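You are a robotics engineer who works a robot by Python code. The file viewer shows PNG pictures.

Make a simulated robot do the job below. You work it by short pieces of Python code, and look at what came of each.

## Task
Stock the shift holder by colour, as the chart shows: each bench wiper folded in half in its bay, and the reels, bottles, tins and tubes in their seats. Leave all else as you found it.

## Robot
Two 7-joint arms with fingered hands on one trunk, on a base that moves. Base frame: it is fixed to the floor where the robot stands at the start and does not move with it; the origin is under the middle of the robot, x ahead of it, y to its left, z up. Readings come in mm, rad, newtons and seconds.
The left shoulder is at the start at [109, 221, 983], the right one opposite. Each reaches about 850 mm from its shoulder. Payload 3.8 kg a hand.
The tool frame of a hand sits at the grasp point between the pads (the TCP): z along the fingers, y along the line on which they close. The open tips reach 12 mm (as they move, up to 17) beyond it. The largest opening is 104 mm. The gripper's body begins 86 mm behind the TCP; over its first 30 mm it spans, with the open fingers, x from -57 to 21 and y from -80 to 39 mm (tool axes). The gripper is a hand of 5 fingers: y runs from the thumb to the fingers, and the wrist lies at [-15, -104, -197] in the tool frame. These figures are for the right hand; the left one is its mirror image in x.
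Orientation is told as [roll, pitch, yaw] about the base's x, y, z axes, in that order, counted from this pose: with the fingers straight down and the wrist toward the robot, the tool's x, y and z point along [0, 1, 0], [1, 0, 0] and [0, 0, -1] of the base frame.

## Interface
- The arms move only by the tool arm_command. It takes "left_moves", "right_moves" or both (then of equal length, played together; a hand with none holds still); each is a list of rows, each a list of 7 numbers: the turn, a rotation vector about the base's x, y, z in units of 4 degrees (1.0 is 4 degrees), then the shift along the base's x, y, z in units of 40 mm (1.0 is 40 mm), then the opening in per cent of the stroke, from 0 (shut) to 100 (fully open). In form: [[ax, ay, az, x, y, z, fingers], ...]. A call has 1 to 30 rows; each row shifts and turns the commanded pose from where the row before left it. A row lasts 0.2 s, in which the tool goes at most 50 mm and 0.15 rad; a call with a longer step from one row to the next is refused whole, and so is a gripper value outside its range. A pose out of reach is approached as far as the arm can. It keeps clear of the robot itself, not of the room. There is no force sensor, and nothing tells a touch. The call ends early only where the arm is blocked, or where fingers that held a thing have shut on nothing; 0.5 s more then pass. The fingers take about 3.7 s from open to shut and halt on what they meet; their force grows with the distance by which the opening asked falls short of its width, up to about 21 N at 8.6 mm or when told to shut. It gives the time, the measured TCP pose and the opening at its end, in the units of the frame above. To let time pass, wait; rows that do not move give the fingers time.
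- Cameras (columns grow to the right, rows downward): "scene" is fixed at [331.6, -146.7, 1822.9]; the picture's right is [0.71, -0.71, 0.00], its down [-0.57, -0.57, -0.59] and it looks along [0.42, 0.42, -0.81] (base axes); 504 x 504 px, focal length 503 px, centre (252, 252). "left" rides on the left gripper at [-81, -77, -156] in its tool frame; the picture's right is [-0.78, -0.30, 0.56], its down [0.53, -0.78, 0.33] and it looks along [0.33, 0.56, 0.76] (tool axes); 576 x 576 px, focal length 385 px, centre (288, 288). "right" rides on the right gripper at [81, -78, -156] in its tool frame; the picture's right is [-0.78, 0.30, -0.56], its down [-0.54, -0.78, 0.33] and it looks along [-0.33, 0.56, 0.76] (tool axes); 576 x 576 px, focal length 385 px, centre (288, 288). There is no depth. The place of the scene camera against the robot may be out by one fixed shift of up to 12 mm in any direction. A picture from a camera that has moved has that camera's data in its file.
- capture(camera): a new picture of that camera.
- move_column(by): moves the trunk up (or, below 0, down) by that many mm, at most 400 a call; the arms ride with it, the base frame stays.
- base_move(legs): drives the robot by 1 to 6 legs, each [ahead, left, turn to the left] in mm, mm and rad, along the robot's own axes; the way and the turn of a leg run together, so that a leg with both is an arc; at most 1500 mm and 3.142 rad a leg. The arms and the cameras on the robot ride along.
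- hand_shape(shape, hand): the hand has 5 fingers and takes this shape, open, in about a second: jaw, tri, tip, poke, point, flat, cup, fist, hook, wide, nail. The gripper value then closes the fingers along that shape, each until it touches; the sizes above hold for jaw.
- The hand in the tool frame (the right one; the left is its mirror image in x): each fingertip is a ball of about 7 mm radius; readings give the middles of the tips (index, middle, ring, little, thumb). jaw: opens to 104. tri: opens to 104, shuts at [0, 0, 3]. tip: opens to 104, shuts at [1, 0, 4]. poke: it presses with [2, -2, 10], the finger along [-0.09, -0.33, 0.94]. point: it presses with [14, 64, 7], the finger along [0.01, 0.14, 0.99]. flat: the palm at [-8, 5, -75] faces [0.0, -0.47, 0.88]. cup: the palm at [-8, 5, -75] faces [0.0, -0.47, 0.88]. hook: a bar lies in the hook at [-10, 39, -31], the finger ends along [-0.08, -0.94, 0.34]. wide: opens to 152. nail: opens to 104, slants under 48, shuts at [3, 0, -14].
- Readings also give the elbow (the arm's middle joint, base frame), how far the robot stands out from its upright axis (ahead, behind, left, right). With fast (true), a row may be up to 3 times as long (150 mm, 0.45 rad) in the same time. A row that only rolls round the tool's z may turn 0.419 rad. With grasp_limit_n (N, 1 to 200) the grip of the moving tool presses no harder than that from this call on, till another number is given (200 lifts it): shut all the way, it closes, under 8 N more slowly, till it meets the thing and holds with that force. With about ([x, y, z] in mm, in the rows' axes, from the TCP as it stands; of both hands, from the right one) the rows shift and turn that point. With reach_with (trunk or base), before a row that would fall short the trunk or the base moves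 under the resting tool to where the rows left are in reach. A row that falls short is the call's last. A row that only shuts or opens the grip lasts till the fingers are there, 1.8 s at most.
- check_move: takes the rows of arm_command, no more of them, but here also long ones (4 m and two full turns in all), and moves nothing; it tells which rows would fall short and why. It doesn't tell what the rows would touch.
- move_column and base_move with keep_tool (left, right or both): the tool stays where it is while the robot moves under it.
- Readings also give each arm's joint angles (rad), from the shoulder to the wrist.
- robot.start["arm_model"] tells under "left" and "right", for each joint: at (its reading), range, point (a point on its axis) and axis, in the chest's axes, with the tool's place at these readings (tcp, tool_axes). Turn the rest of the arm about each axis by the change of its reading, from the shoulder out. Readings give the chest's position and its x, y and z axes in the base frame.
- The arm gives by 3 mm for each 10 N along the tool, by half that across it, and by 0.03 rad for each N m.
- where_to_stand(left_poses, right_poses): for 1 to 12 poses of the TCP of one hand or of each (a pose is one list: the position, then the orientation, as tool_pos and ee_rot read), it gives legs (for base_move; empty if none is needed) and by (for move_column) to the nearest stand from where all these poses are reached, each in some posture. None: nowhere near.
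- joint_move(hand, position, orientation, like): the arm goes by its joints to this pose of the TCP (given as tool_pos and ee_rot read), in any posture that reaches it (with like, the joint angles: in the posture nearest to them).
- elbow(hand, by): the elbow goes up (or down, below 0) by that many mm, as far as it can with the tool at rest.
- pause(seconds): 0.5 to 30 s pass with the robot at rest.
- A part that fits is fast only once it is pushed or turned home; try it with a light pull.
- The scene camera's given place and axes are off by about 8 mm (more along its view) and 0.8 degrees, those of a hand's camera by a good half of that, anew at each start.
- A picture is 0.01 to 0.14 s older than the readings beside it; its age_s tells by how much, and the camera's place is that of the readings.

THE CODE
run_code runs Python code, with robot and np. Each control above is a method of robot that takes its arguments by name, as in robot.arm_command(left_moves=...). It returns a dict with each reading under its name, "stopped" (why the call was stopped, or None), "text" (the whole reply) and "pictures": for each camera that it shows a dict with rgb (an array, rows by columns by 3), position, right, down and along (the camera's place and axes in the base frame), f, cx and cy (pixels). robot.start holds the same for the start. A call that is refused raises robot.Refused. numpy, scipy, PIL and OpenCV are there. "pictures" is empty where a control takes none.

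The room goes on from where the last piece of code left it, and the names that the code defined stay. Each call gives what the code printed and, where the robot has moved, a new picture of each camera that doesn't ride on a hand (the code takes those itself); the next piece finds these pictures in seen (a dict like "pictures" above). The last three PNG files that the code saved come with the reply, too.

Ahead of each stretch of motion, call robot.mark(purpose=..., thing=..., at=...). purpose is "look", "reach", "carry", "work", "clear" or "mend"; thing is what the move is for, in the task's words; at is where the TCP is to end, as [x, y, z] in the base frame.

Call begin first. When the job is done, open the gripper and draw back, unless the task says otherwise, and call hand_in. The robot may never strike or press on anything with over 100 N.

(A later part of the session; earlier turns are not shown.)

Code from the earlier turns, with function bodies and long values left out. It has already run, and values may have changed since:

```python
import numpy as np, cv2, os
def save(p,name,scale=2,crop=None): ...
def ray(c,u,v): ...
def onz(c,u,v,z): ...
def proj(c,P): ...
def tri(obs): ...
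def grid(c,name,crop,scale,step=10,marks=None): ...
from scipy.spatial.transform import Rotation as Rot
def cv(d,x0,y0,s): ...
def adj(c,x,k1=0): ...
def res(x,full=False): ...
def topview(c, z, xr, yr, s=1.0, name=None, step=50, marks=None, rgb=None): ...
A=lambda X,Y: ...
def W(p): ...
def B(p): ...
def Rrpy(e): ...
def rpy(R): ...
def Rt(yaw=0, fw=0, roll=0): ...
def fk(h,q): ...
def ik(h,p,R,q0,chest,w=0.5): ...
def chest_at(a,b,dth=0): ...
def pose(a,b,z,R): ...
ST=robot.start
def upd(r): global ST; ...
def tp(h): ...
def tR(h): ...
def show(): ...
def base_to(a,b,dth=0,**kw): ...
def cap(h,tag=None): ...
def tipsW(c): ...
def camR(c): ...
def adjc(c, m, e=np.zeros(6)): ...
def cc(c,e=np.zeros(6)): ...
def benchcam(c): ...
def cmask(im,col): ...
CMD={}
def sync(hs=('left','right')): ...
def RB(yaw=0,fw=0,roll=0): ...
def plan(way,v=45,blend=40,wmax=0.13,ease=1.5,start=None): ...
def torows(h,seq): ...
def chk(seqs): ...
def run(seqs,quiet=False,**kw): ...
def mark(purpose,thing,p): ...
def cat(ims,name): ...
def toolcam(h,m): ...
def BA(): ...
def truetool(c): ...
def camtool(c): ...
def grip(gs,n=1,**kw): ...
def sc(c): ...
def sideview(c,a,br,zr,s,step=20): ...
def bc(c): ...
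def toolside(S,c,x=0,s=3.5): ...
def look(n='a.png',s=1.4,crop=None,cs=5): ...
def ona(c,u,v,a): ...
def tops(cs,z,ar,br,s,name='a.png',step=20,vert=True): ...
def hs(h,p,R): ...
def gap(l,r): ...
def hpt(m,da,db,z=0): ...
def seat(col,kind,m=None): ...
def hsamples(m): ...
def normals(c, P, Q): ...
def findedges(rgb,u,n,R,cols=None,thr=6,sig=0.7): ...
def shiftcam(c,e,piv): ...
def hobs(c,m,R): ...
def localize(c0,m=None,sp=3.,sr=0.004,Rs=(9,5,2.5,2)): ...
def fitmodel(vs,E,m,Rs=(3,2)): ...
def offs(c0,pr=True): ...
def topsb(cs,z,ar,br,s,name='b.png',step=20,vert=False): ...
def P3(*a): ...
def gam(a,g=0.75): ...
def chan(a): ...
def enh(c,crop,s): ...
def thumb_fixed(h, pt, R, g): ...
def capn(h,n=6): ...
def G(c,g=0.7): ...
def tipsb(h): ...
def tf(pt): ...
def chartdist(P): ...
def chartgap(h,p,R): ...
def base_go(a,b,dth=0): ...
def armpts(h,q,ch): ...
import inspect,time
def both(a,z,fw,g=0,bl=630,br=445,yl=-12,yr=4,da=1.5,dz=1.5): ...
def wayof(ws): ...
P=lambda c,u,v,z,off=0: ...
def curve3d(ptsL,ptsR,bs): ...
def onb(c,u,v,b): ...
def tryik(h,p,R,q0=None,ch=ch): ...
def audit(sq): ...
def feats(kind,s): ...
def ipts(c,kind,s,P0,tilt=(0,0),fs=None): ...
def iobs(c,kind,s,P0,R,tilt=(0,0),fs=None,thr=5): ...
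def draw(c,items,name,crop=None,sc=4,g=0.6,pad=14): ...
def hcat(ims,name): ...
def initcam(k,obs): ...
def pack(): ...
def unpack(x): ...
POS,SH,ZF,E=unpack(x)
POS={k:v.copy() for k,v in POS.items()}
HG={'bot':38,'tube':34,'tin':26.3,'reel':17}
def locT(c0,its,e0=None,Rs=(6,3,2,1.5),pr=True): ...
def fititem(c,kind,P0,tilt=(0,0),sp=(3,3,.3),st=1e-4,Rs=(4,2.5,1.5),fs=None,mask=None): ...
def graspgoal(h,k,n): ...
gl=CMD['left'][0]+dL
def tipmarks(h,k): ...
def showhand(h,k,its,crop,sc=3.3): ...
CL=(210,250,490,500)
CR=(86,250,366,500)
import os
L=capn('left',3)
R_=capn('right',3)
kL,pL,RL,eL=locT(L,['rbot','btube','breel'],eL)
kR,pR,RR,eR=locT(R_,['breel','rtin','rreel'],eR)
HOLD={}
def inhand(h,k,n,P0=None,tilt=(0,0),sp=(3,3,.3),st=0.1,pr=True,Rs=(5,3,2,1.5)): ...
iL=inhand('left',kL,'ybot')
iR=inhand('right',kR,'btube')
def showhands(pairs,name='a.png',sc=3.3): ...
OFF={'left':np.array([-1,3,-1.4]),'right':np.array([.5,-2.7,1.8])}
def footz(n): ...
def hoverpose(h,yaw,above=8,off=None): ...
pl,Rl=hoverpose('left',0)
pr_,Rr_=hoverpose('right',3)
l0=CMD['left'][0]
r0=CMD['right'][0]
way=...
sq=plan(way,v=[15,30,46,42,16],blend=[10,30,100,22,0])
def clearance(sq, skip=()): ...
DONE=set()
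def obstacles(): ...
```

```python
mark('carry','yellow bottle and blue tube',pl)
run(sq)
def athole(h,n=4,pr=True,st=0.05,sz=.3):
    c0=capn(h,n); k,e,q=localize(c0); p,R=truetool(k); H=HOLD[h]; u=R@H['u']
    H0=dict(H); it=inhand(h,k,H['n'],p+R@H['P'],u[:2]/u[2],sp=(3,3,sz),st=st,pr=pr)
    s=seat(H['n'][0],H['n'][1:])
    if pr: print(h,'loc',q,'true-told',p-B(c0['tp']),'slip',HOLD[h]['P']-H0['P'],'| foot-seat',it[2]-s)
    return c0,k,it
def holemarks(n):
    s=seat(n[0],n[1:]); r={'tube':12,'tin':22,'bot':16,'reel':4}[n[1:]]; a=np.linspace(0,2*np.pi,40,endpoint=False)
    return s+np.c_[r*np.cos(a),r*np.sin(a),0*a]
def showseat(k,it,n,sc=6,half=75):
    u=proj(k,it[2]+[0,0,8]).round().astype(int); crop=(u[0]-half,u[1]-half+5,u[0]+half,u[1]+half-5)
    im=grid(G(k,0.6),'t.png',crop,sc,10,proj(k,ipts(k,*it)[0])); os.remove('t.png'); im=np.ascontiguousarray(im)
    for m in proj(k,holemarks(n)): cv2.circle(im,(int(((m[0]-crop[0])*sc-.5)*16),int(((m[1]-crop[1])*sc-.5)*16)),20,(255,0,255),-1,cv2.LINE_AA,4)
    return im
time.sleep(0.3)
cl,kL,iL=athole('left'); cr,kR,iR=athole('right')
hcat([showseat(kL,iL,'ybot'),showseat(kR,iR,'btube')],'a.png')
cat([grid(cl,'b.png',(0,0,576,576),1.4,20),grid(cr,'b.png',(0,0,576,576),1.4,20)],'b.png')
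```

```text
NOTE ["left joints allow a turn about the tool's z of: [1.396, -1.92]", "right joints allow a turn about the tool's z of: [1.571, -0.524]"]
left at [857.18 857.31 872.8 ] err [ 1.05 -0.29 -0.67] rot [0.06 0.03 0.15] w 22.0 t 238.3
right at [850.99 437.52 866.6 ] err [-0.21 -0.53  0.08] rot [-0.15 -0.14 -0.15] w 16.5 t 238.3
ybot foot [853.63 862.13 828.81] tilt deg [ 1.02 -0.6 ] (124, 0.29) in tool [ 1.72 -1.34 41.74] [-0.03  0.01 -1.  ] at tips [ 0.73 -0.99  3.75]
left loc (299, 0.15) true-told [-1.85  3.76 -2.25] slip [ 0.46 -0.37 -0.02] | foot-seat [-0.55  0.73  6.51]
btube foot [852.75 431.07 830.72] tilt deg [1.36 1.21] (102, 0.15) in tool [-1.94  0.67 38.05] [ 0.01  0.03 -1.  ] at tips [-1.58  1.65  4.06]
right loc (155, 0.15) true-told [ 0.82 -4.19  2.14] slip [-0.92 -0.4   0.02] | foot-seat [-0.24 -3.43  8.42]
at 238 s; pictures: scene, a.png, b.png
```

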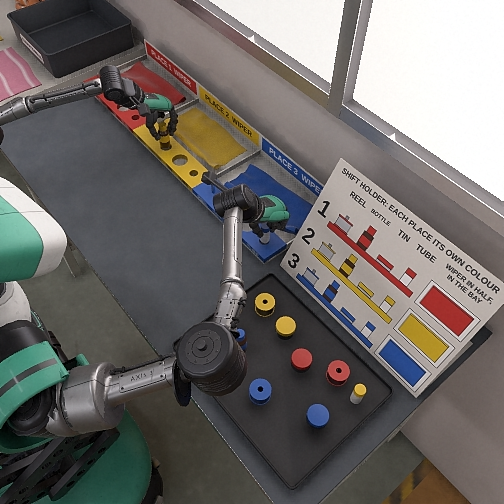

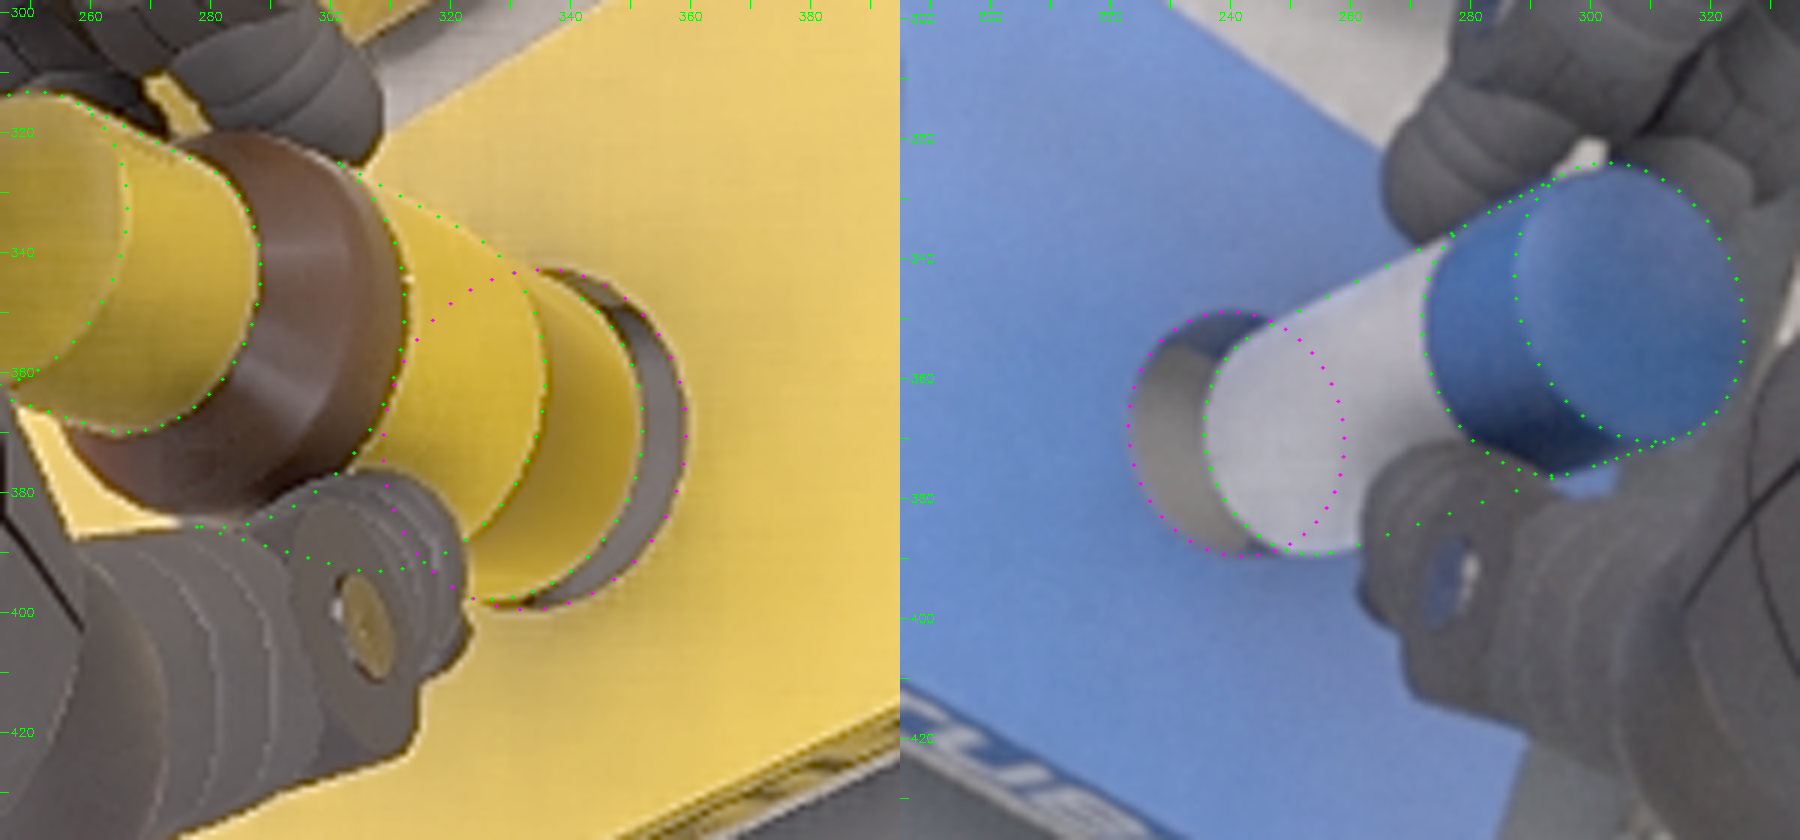

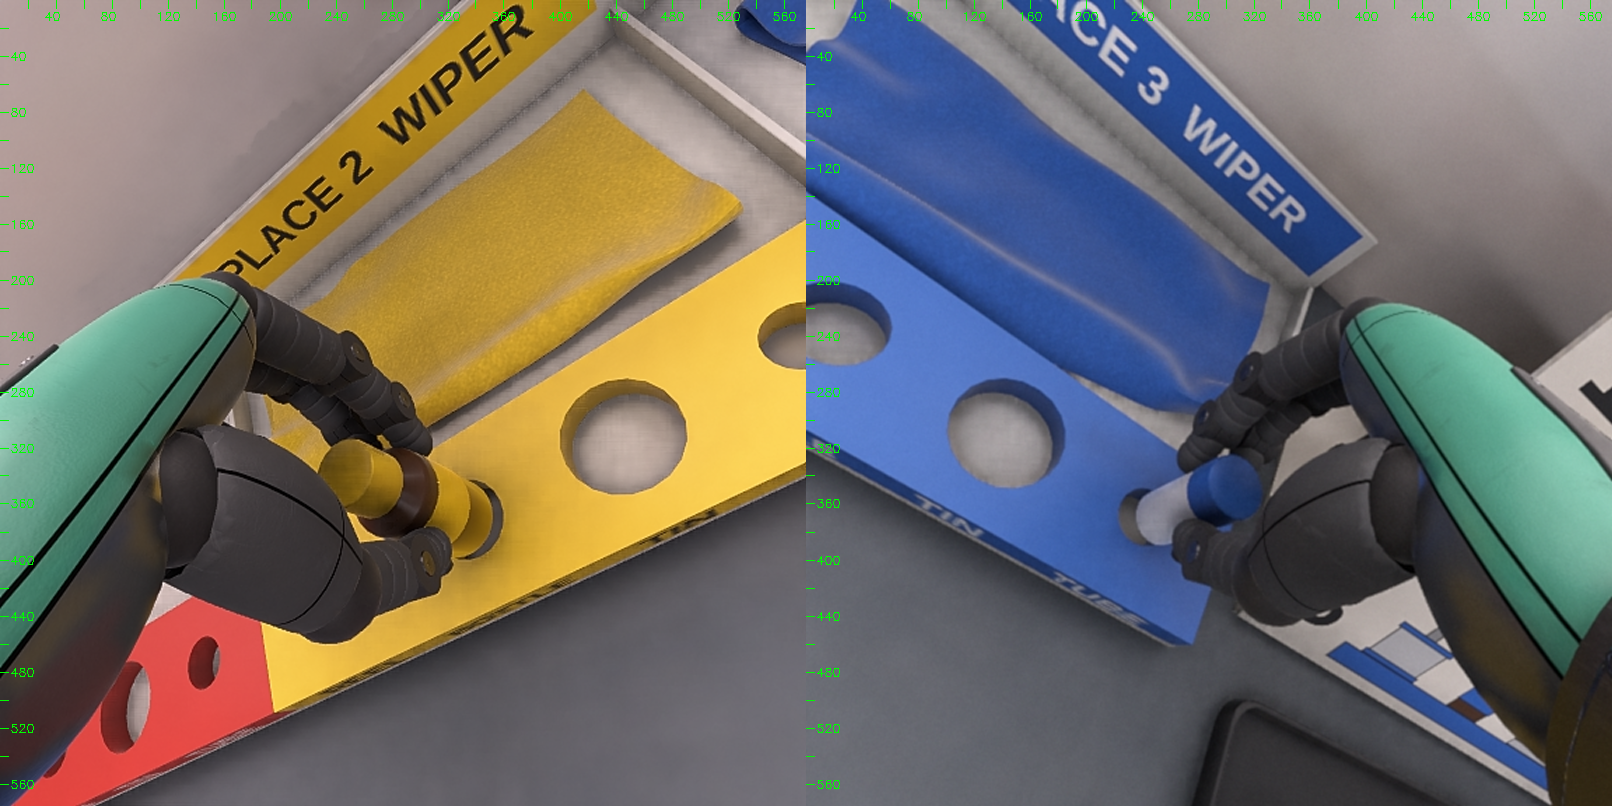

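```python
def circ3(h):
    T=np.array(ST[h+'_fingertips'])[[0,1,4],:2]; A=2*(T[1:]-T[0]); b=(T[1:]**2).sum(1)-(T[0]**2).sum(); c=np.linalg.solve(A,b); return c.round(2),round(float(np.linalg.norm(T[0]-c)),2)
print(ST['left_fingertips'],ST['right_fingertips'],circ3('left'),circ3('right'))
def toolfit(c0,h,sz=30):
    k=bc(c0); p,R=truetool(k); H=HOLD[h]; u=R@H['u']; n=H['n']
    P,t,q=fititem(k,n[1:],p+R@H['P'],u[:2]/u[2],(30,30,sz),1,(3,2,1.5,1.5)); u=np.r_[t,1];u/=np.linalg.norm(u)
    Pt=R.T@(P-p); ut=R.T@u; print(h,'foot',Pt,'u',ut*57.3,'tips',Pt+ut*(3.7-Pt[2])/ut[2],q)
for h,a,b in (('left',L,cl),('right',R_,cr)):
    toolfit(a,h);toolfit(b,h)
S=capn('scene',6); cS=bc(S)
hcat([showseat(cS,iL,'ybot',14,25),showseat(cS,iR,'btube',14,25)],'c.png')
```

```text
[[-8.6, 17.0, 3.5], [9.5, 17.7, 4.2], [25.0, -5.2, -66.0], [36.4, -5.2, -70.9], [-0.9, -21.5, 2.6]] [[8.7, 13.4, 4.8], [-8.9, 14.8, 2.8], [-25.3, -5.4, -66.3], [-35.5, -4.9, -71.2], [-1.0, -15.9, 1.9]] (array([ 1.16, -1.07]), 20.54) (array([-1.19,  0.42]), 16.32)
left foot [ 1.08 -1.15 41.14] u [ -0.75  -0.12 -57.29] tips [ 0.59 -1.23  3.7 ] (121, 0.25)
left foot [ 1.63 -1.45 41.42] u [ -1.58   0.47 -57.28] tips [ 0.6  -1.14  3.7 ] (123, 0.32)
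right foot [-0.78  0.79 37.33] u [  0.31   0.15 -57.3 ] tips [-0.6   0.88  3.7 ] (99, 0.16)
right foot [-2.04  0.76 38.31] u [  0.54   1.69 -57.27] tips [-1.71  1.79  3.7 ] (102, 0.16)
at 238 s; pictures: c.png
```

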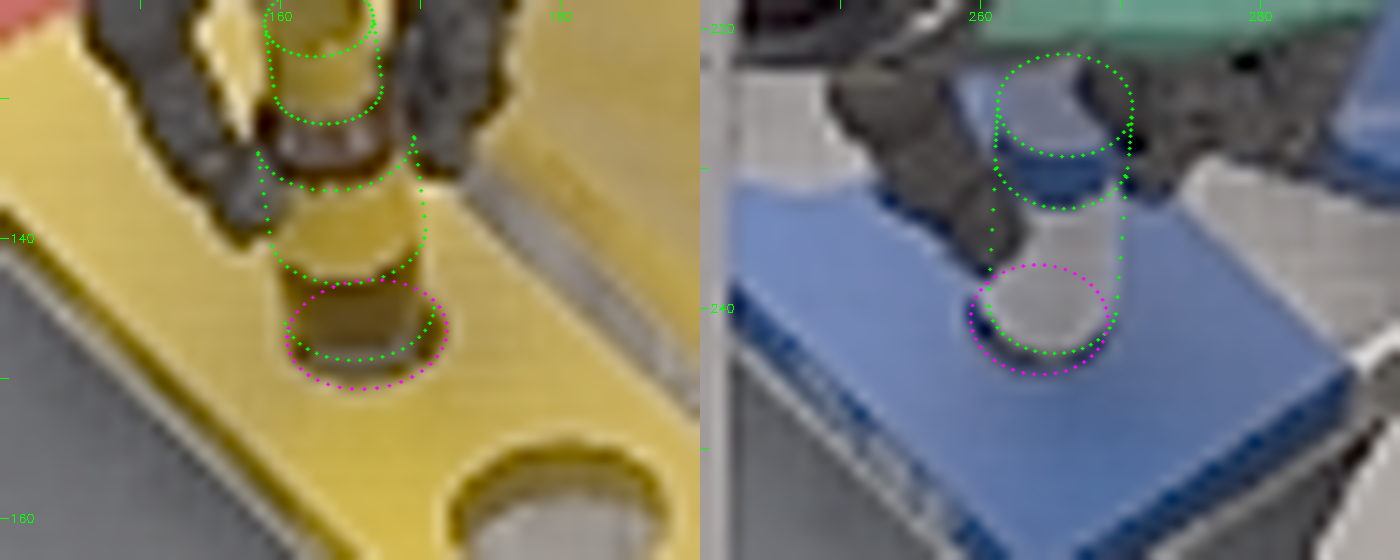

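```python
KS=0.9975
def alignpose(h,k,it,zfoot,rot=True):
    p,R=truetool(k); n=HOLD[h]['n']; foot=k['position']+(it[2]-k['position'])*KS
    u=np.r_[it[3],1];u/=np.linalg.norm(u); dR=Rot.from_rotvec(np.cross(u,[0,0,1])*(1 if rot else 0)).as_matrix()
    s=seat(n[0],n[1:]).copy(); print(h,'foot-seat',foot-s); s[2]=zfoot
    return CMD[h][0]+(s+dR@(p-foot))-p, dR@CMD[h][1]
aL=alignpose('left',kL,iL,825.3); aR=alignpose('right',kR,iR,825.3)
sq=plan({'left':[(aL[0],aL[1],0)],'right':[(aR[0],aR[1],0)]},v=5,ease=1); print(len(sq['left']))
mark('carry','yellow bottle and blue tube',aL[0])
run(sq); time.sleep(0.3)
cl,kL,iL=athole('left'); cr,kR,iR=athole('right')
hcat([showseat(kL,iL,'ybot'),showseat(kR,iR,'btube')],'a.png')
```

```text
left foot-seat [-0.74  0.54  6.99]
right foot-seat [-0.46 -3.23  8.91]
3
NOTE ["left joints allow a turn about the tool's z of: [1.396, -1.92]", "right joints allow a turn about the tool's z of: [1.745, -0.524]"]
left at [856.57 857.35 869.4 ] err [ 0.43 -0.14 -0.11] rot [0.03 0.25 0.03] w 22.0 t 239.5
right at [850.73 440.   860.3 ] err [-0.03 -0.48 -0.32] rot [ 0.03 -0.09 -0.13] w 14.6 t 239.5
ybot foot [853.62 861.61 825.35] tilt deg [ 0.15 -0.01] (123, 0.32) in tool [ 1.7  -1.3  41.73] [-0.03  0.01 -1.  ] at tips [ 0.7  -0.95  3.74]
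left loc (280, 0.17) true-told [-1.92  3.66 -2.29] slip [-0.02  0.05 -0.01] | foot-seat [-0.56  0.21  3.05]
btube foot [853.94 435.22 823.85] tilt deg [-1.17 -0.87] (98, 0.17) in tool [-1.13  0.92 38.11] [-0.    0.01 -1.  ] at tips [-1.17  1.27  4.11]
right loc (153, 0.18) true-told [ 1.06 -4.25  1.62] slip [0.81 0.26 0.06] | foot-seat [0.96 0.72 1.55]
at 239 s; pictures: scene, a.png
```

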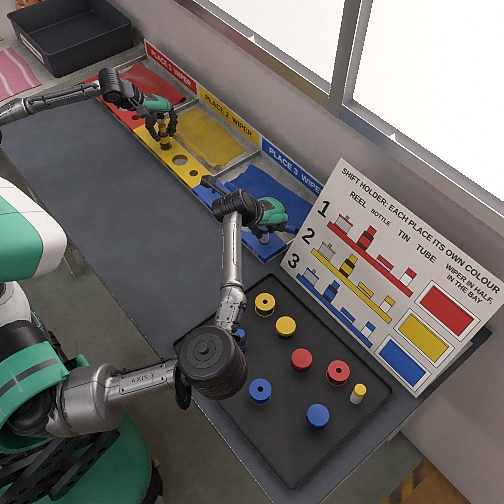

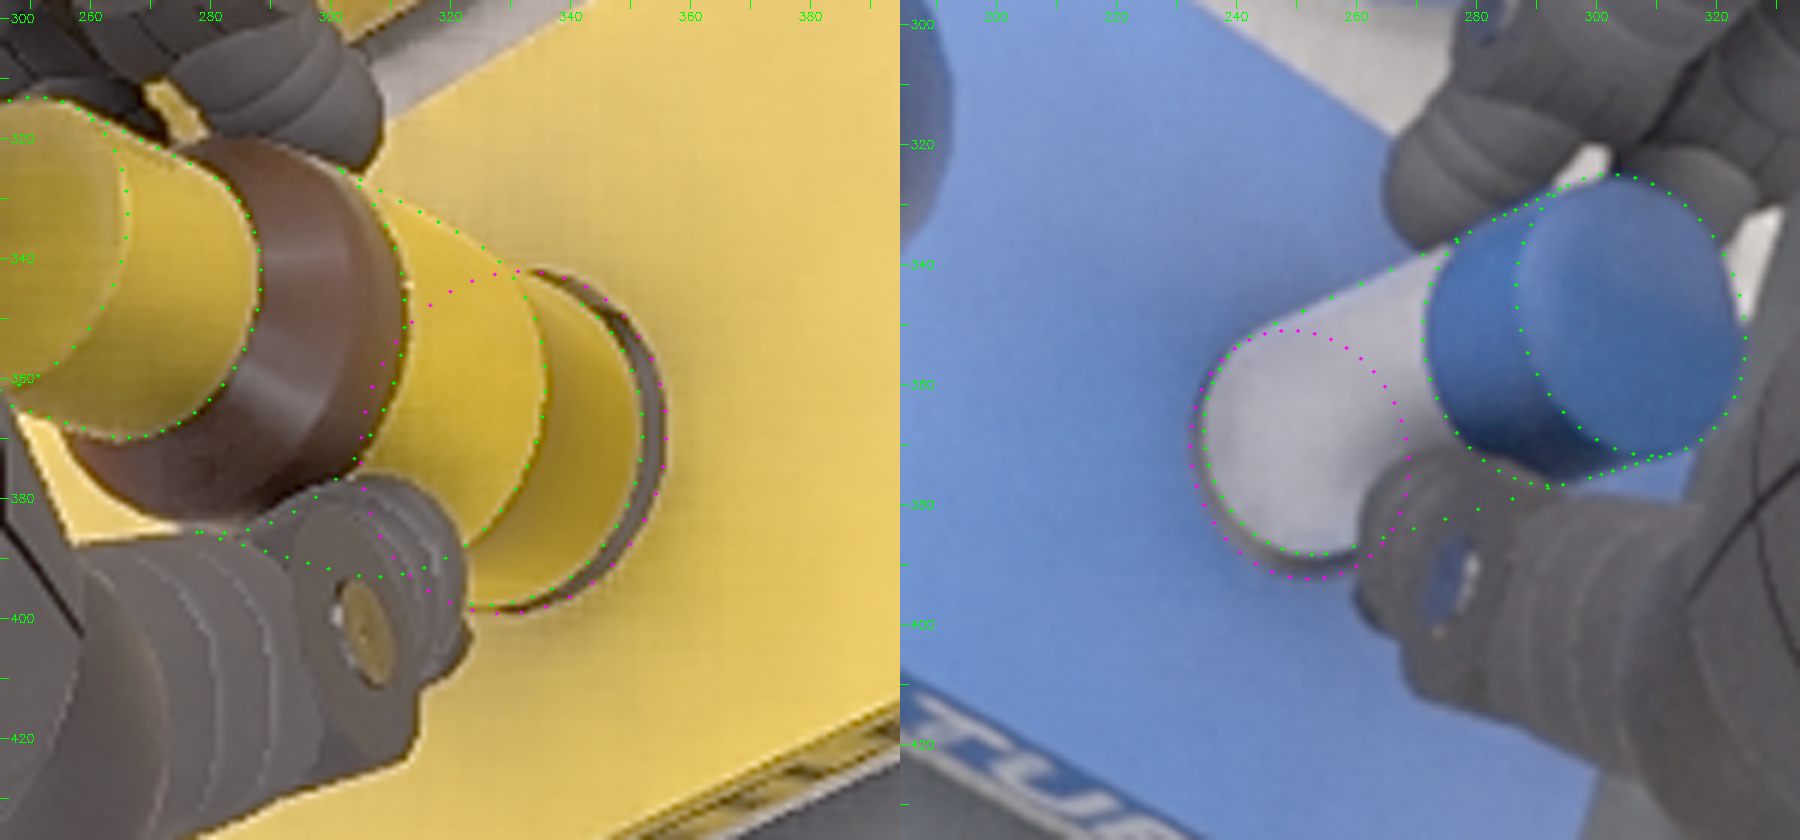

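```python
for i in range(6):
    c0=cap('right'); k=bc(c0); p,R=truetool(k); H=HOLD['right']; u=R@H['u']
    P,t,q=fititem(k,'tube',p+R@H['P'],u[:2]/u[2],(3,3,.3),.1,(3,2,1.5)); u=np.r_[t,1]
    print(R.T@(P-p),R.T@u*57.3,q)
```

```text
[-1.14  0.94 38.14] [ -0.08   0.56 -57.33] (98, 0.19)
[-1.13  0.94 38.15] [ -0.11   0.58 -57.33] (99, 0.21)
[-1.15  0.94 38.14] [ -0.09   0.57 -57.33] (98, 0.17)
[-1.14  0.93 38.14] [ -0.07   0.6  -57.33] (98, 0.19)
[-1.13  0.95 38.14] [ -0.11   0.56 -57.33] (98, 0.19)
[-1.13  0.92 38.15] [ -0.1    0.62 -57.33] (100, 0.2)
at 239 s; pictures: none, as the robot has not moved
```

```python
aL=alignpose('left',kL,iL,824.8,rot=False); aR=alignpose('right',kR,iR,823.9)
aR=(aR[0]+[0,0.2,0],aR[1])
sq={h:[(a[0],a[1],0),(a[0]-[0,0,1.0],a[1],0),(a[0]-[0,0,4],a[1],0),(a[0]-[0,0,7],a[1],0)] for h,a in (('left',aL),('right',aR))}
mark('carry','yellow bottle and blue tube',aL[0]-[0,0,20])
run(sq); time.sleep(0.2)
cl,kL,iL=athole('left',sz=3); cr,kR,iR=athole('right',sz=3)
hcat([showseat(kL,iL,'ybot'),showseat(kR,iR,'btube')],'a.png')
```

```text
left foot-seat [-0.75  0.02  3.53]
right foot-seat [0.73 0.91 2.04]
NOTE ["left joints allow a turn about the tool's z of: [1.396, -1.92]", "right joints allow a turn about the tool's z of: [1.745, -0.524]"]
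left at [857.3  857.12 861.2 ] err [ 0.41 -0.35 -0.28] rot [-0.08  0.25  0.03] w 20.5 t 240.8
right at [850.63 439.99 853.5 ] err [-0.17 -0.35  0.3 ] rot [ 0.02  0.07 -0.15] w 14.6 t 240.8
ybot foot [854.74 861.44 817.51] tilt deg [-0.76  0.07] (120, 0.38) in tool [ 1.77 -1.07 41.42] [-0.03 -0.01 -1.  ] at tips [ 0.8  -1.33  3.43]
left loc (260, 0.18) true-told [-1.75  3.66 -2.23] slip [ 0.07  0.22 -0.31] | foot-seat [ 0.55  0.04 -4.79]
btube foot [854.96 433.04 815.98] tilt deg [-1.58  1.3 ] (95, 0.32) in tool [-2.93  3.04 39.4 ] [ 0.02 -0.02 -1.  ] at tips [-2.16  2.31  5.42]
right loc (159, 0.15) true-told [ 0.96 -4.12  1.86] slip [-1.8   2.11  1.3 ] | foot-seat [ 1.97 -1.46 -6.32]
at 241 s; pictures: scene, a.png
```

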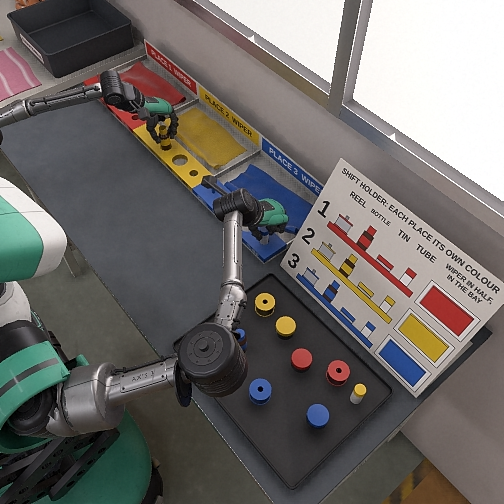

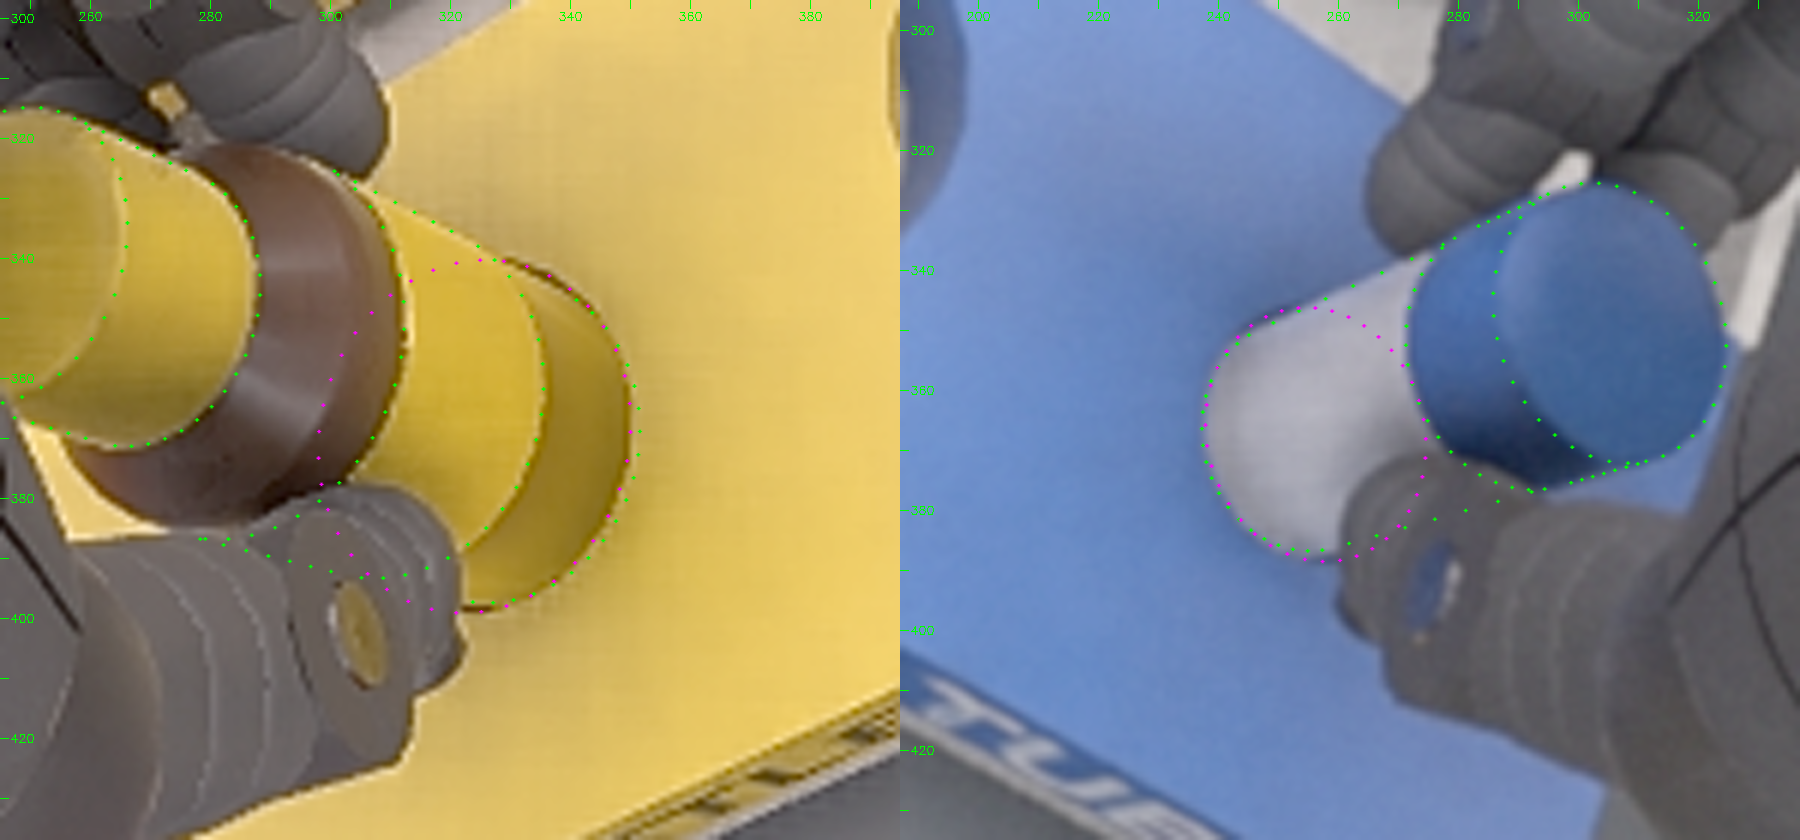

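```python
sq=plan({'left':[(CMD['left'][0]-[0,0,13],None,0)],'right':[(CMD['right'][0]-[0,0,12.5],None,0)]},v=6,ease=1)
run(sq)
mark('clear','yellow bottle and blue tube',CMD['left'][0])
grip({'left':43,'right':36},1)
DONE|={'ybot','btube'}
def seated(h,n,pr=True):
    c0=capn(h,3); k,e,q=localize(c0); s=seat(n[0],n[1:]).copy(); s[2]=822.3 if n[1:]=='reel' else 804.3
    fs={'bot':[0,1,3,5],'tube':[0,1,3],'tin':[0,1],'reel':None}[n[1:]]
    P,t,qq=fititem(k,n[1:],s,(0,0),(3,3,3),.03,(4,2.5,1.5),fs)
    if pr: print(n,'foot-seat',P-s,'tilt',np.degrees(t),qq,q)
    return c0,k,(n[1:],SH[n[1:]],P,t)
cl,kL,iL=seated('left','ybot'); cr,kR,iR=seated('right','btube'); HOLD.clear()
hcat([showseat(kL,iL,'ybot',5,90),showseat(kR,iR,'btube',5,90)],'a.png')
```

```text
NOTE ["left joints allow a turn about the tool's z of: [1.396, -1.92]", "right joints allow a turn about the tool's z of: [1.745, -0.524]"]
left at [857.5  857.14 849.6 ] err [ 0.61 -0.33  1.12] rot [-0.08  0.25  0.03] w 20.7 t 242.0
right at [850.26 439.75 842.6 ] err [-0.55 -0.59  1.9 ] rot [ 0.15 -0.16 -0.15] w 14.4 t 242.0
NOTE ["left joints allow a turn about the tool's z of: [1.396, -1.92]", "right joints allow a turn about the tool's z of: [1.745, -0.524]"]
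left at [857.98 857.4  848.9 ] err [ 1.08 -0.07  0.42] rot [-0.08  0.25  0.03] w 42.8 t 243.7
right at [850.65 439.8  841.  ] err [-0.15 -0.55  0.3 ] rot [ 0.02  0.07 -0.15] w 37.6 t 243.7
ybot foot-seat [-1.7  -0.61  1.71] tilt [1.73 0.76] (81, 0.36) (248, 0.2)
btube foot-seat [-0.83 -0.1   1.84] tilt [ 1.07 -0.2 ] (74, 0.15) (165, 0.16)
at 244 s; pictures: scene, a.png
```

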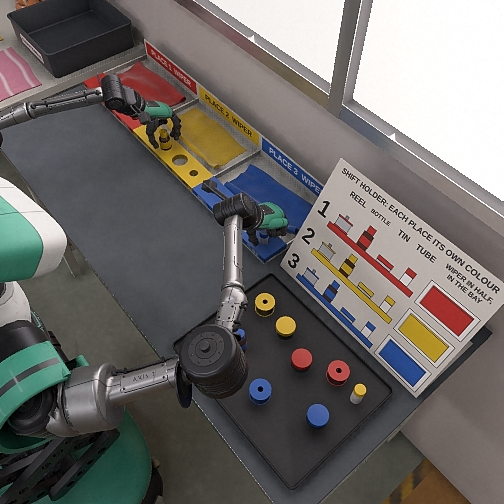

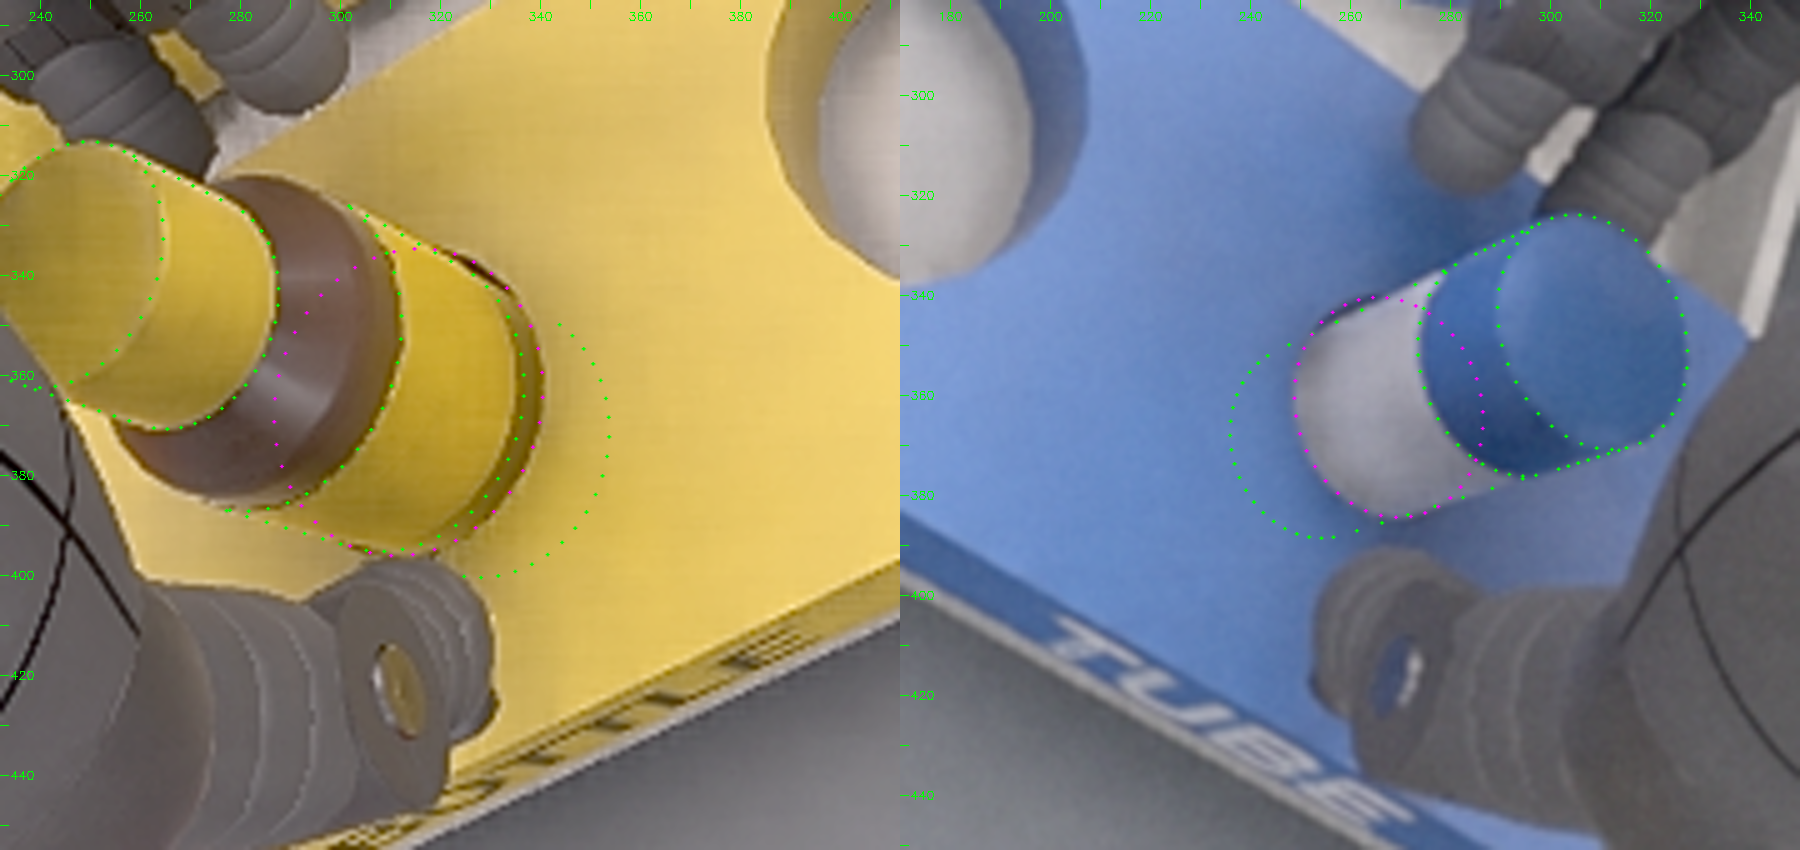

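```python
ZS=806.0
OFFT={'left':np.array([1.0,-0.2,0.4]),'right':np.array([-0.7,-3.4,-0.7])}
OPEN={'bot':(48,38),'tube':(40,30),'tin':(60,50),'reel':(62,52)}
def hovergrasp(h,n,yaw,up):
    R=RB(yaw); return np.r_[POS[n],ZF+HG[n[1:]]]-R@np.array([0,.3,3.7])-OFFT[h]+[0,0,up],R
hl,Rl=hovergrasp('left','rtube',-40,52); hr,Rr_=hovergrasp('right','btin',-22,42)
l0=CMD['left'][0]; r0=CMD['right'][0]
way={'left':[(l0+[0,0,62],None,43),((720,600,935),RB(-20),40),(hl+[0,0,36],Rl,40),(hl,Rl,40)],
     'right':[(r0+[0,0,58],None,40),((745,230,915),RB(-10),55),(hr+[0,0,32],Rr_,60),(hr,Rr_,60)]}
sq=plan(way,v=[25,46,44,18],blend=[14,100,20,0]); audit(sq); clearance(sq,skip=('ybot','btube')); clearance({h:s[3:] for h,s in sq.items()})
print([np.round(s[0]-l0,1) for s in sq['left'][:5]])
```

```text
min hand gap 128.0 17 min chart gap 41.7 0
19 rows: ['every row is in reach']
clearance {'left': (17.4, 'bbot', 18), 'right': (27.7, 'ytube', 18)}
clearance {'left': (17.4, 'bbot', 15), 'right': (27.7, 'ytube', 15)}
[array([0. , 0. , 8.1]), array([ 0. ,  0. , 30.5]), array([-0.7, -1.3, 55.7]), array([-19.1, -35.9,  65.4]), array([-40.1, -75.4,  69.2])]
at 244 s; pictures: scene
```

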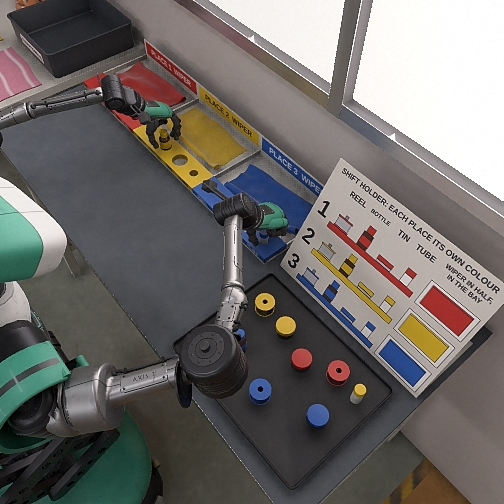

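```python
way={'left':[(l0+[0,0,74],None,43),((720,600,938),RB(-20),40),(hl+[0,0,36],Rl,40),(hl,Rl,40)],
     'right':[(r0+[0,0,64],None,40),((745,230,915),RB(-10),55),(hr+[0,0,32],Rr_,60),(hr,Rr_,60)]}
sq=plan(way,v=[25,46,44,18],blend=[22,100,20,0]); audit(sq)
mark('reach','red tube and blue tin',hl)
run(sq); time.sleep(0.2)
def visible(c0,excl=()):
    k=bc(c0); out=[]
    for n in POS:
        if n in DONE or n in excl or any(n==v['n'] for v in HOLD.values()): continue
        u=proj(k,np.r_[POS[n],ZF+20])
        if 25<u[0]<550 and 25<u[1]<550: out.append(n)
    return out
L=capn('left',3);R_=capn('right',3)
print(visible(L),visible(R_))
cat([grid(G(L,0.7),'b.png',(0,0,576,576),1.5,20),grid(G(R_,0.7),'b.png',(0,0,576,576),1.5,20)],'b.png')
ET={'left':eL,'right':eR}
kL,pL,RL,eL=locT(L,['rtube','bbot','rbot','breel'],ET['left']); kR,pR,RR,eR=locT(R_,['btin','rtin','rreel','breel'],ET['right'])
dL=graspgoal('left',kL,'rtube'); dR=graspgoal('right',kR,'btin')
def itm(n): return (n[1:],SH[n[1:]],np.r_[POS[n],ZF])
showhands([('left',kL,[itm('rtube')]),('right',kR,[itm('btin')])])
```

```text
min hand gap 128.0 17 min chart gap 41.5 0
19 rows: ['every row is in reach']
NOTE ["left joints allow a turn about the tool's z of: [1.571, -0.873]", "right joints allow a turn about the tool's z of: [1.222, -0.349]"]
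left at [648.27 304.52 893.6 ] err [ 0.75 -0.9   0.35] rot [-0.07 -0.09  0.22] w 40.3 t 248.0
right at [654.62  45.39 876.9 ] err [-0.44 -0.51  0.25] rot [-0.16  0.06 -0.08] w 61.6 t 248.0
['yreel', 'rreel', 'breel', 'ytin', 'rtin', 'rtube', 'bbot'] ['rreel', 'rtin', 'btin', 'ytube']
left e [ 2.72 -3.01  2.07] [-0.3   0.26 -0.05] n 428 med 0.29 true [650.03 305.02 894.09] true-told [1.77 0.49 0.49]
right e [-1.93 -1.43 -2.65] [0.09 0.18 0.07] n 279 med 0.13 true [653.81  41.18 875.41] true-told [-0.81 -4.21 -1.49]
rtube [648.89 305.   803.93] (106, 0.18) move [ -1.36   0.19 -52.46]
btin [654.68  42.38 803.92] (74, 0.13) move [  0.59   1.33 -41.48]
at 248 s; pictures: scene, b.png, a.png
```

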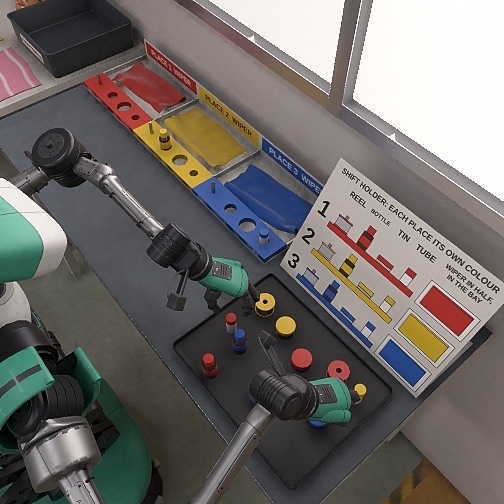

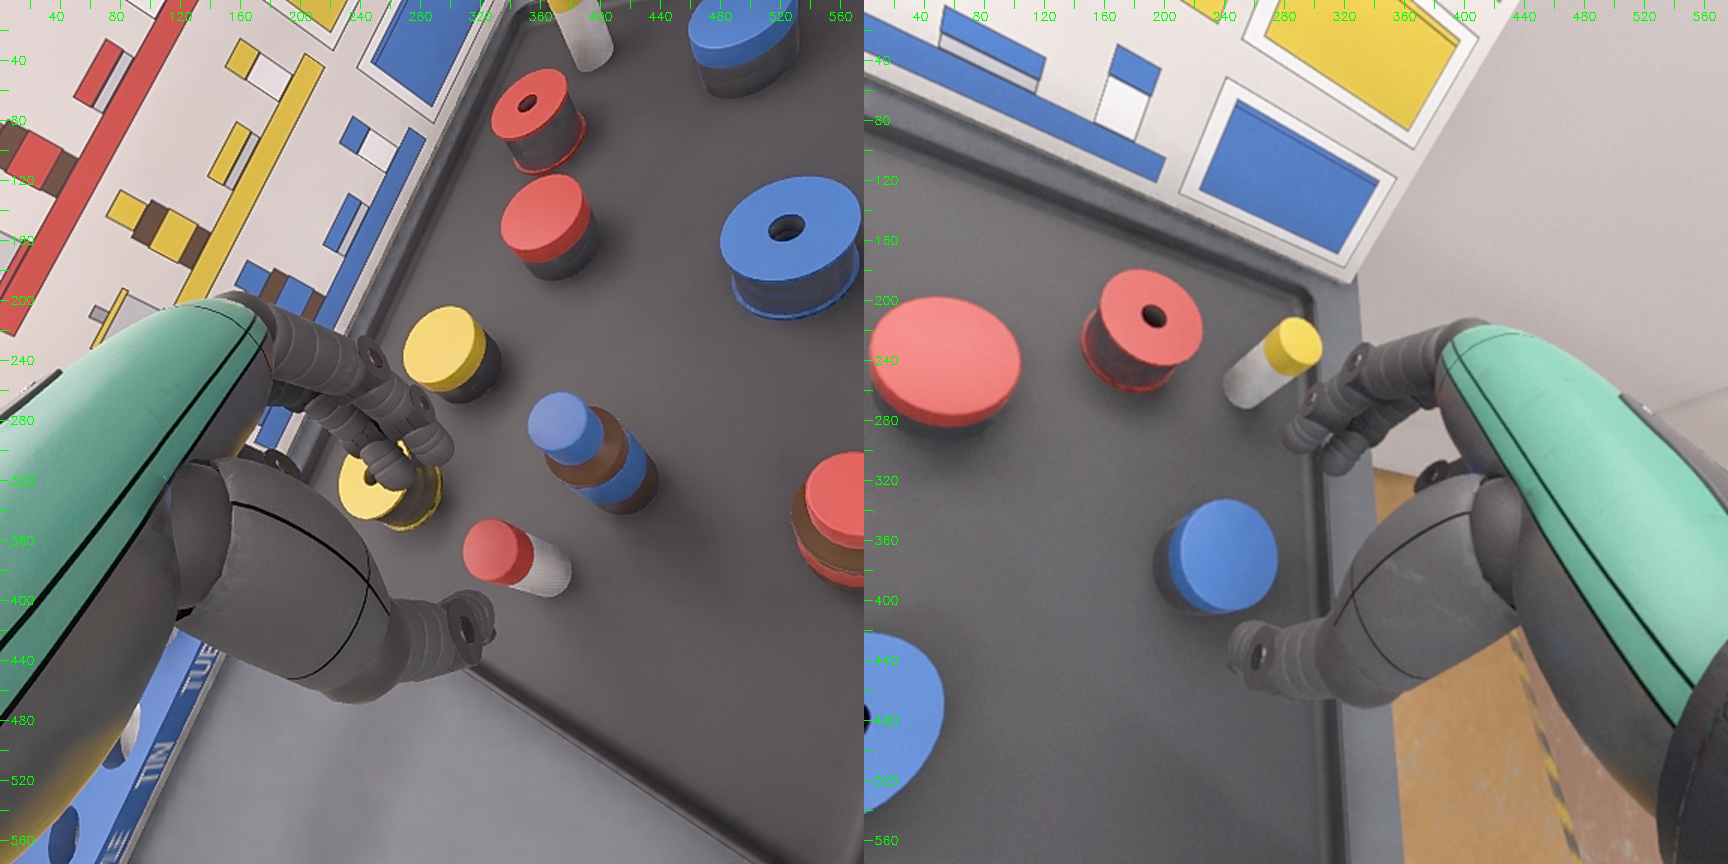

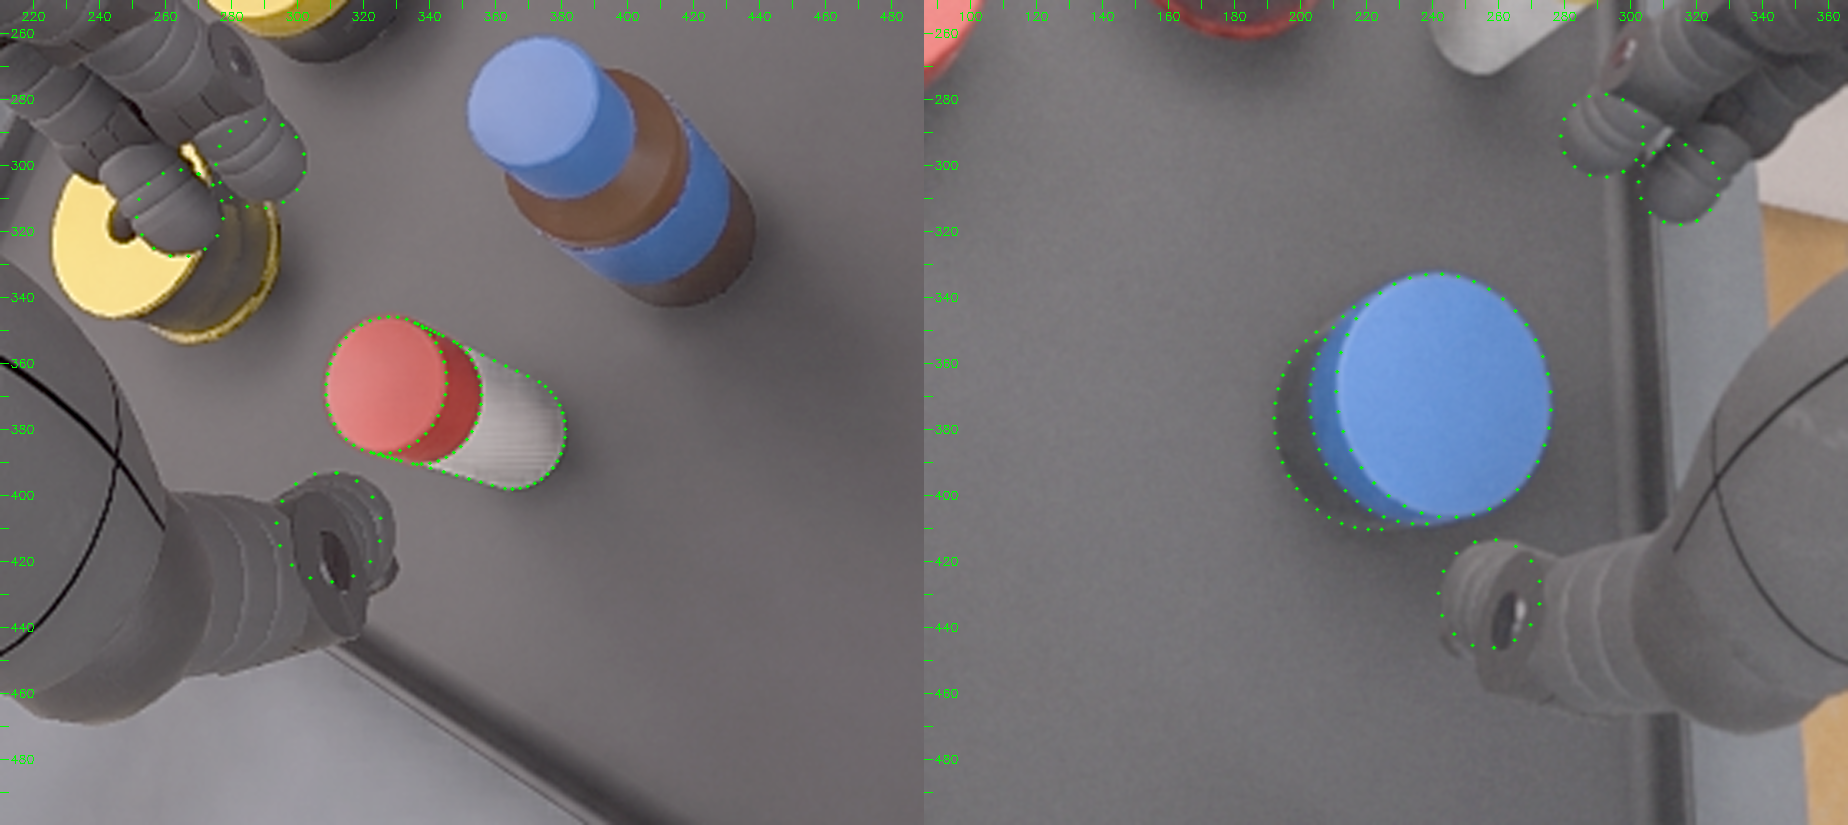

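```python
HG['tin']=25
kL,pL,RL,eL=locT(L,['rtube','breel','rtin','rreel','ytin'],eL)
for k,n in ((kL,'bbot'),(kR,'ytube')):
    P,_,q=fititem(k,n[1:],np.r_[POS[n],ZF]); print(n,P[:2]-POS[n],q); POS[n]=P[:2]
dL=graspgoal('left',kL,'rtube'); dR=graspgoal('right',kR,'btin')
def descend(goals,thing):
    way={h:[(CMD[h][0]+d*[1,1,0]+[0,0,d[2]*0.35],None,OPEN[n[1:]][0]-2),(CMD[h][0]+d,None,OPEN[n[1:]][1])] for h,(n,d) in goals.items()}
    sq=plan(way,v=[18,15],blend=8); audit(sq); clearance(sq,skip=[n for n,d in goals.values()])
    mark('reach',thing,list(way.values())[0][-1][0]); run(sq)
descend({'left':('rtube',dL),'right':('btin',dR)},'red tube and blue tin')
L=capn('left',2);R_=capn('right',2)
kL,pL,RL,eL=locT(L,['rtube','bbot','rtin','ytin'],eL); kR,pR,RR,eR=locT(R_,['btin','rtin','rreel','ytube'],eR)
dL=graspgoal('left',kL,'rtube'); dR=graspgoal('right',kR,'btin')
if max(np.abs(dL).max(),np.abs(dR).max())<1.3:
    grip({'left':0,'right':0},1,grasp_limit_n=8); time.sleep(0.2)
    L=capn('left',3);R_=capn('right',3)
    kL,pL,RL,eL=locT(L,['bbot','rtin','ytin'],eL); kR,pR,RR,eR=locT(R_,['rtin','rreel','ytube'],eR)
    iL=inhand('left',kL,'rtube'); iR=inhand('right',kR,'btin'); print(circ3('left'),circ3('right'))
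    showhands([('left',kL,[iL]),('right',kR,[iR])])
```

```text
left e [ 2.85 -2.81  1.67] [-0.39  0.37 -0.05] n 462 med 0.16 true [650.15 305.21 893.68] true-told [1.89 0.69 0.08]
bbot [-0.2   0.32] (143, 0.2)
ytube [-0.29 -0.22] (107, 0.14)
rtube [648.71 305.07 803.93] (106, 0.18) move [ -1.65   0.07 -52.06]
btin [654.68  42.38 803.92] (74, 0.13) move [  0.59   1.33 -42.78]
min hand gap 127.2 4 min chart gap 161.6 4
5 rows: ['every row is in reach']
clearance {'left': (16.0, 'bbot', 2), 'right': (16.1, 'ytube', 1)}
NOTE ["left joints allow a turn about the tool's z of: [1.571, -0.873]", "right joints allow a turn about the tool's z of: [2.618, -0.349]"]
left at [646.25 304.62 841.3 ] err [ 0.39 -0.88  0.11] rot [-0.15 -0.18  0.16] w 31.4 t 249.4
right at [655.38  46.78 834.1 ] err [-0.27 -0.45  0.24] rot [-0.16  0.06  0.04] w 51.5 t 249.4
left e [ 2.97 -2.67  1.08] [-0.38  0.38 -0.01] n 393 med 0.18 true [648.35 305.51 840.8 ] true-told [ 2.1   0.89 -0.5 ]
right e [-1.78 -1.14 -2.41] [0.01 0.19 0.09] n 360 med 0.16 true [654.52  43.08 832.58] true-told [-0.86 -3.7  -1.52]
rtube [648.67 305.05 803.94] (105, 0.13) move [ 0.12 -0.24  0.84]
btin [654.64  42.34 803.88] (73, 0.22) move [-0.15 -0.62  0.  ]
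NOTE ["left joints allow a turn about the tool's z of: [1.571, -0.873]", "right joints allow a turn about the tool's z of: [2.618, -0.349]"]
left at [646.55 304.55 840.7 ] err [ 0.7  -0.95 -0.49] rot [-0.07 -0.09  0.16] w 16.5 t 251.1
right at [655.4   46.58 834.1 ] err [-0.25 -0.65  0.24] rot [-0.21  0.09 -0.08] w 35.7 t 251.1
left e [ 2.74 -2.62  1.06] [-0.39  0.4   0.03] n 289 med 0.17 true [648.37 305.46 840.24] true-told [ 1.82  0.91 -0.46]
right e [-1.82 -1.17 -2.48] [0.   0.15 0.1 ] n 286 med 0.13 true [654.49  42.92 832.51] true-told [-0.91 -3.66 -1.59]
rtube foot [647.83 306.1  803.98] tilt deg [-0.37 -0.31] (101, 0.18) in tool [ 0.5  -0.81 36.26] [-0.02 -0.   -1.  ] at tips [-0.11 -0.88  2.27]
btin foot [654.18  42.   803.88] tilt deg [1.54 0.48] (70, 0.2) in tool [-0.89 -0.01 28.63] [ 0.02  0.02 -1.  ] at tips [-0.51  0.6   3.64]
(array([-0.1, -0.6]), 16.6) (array([1.56, 0.17]), 26.5)
at 251 s; pictures: scene, a.png
```

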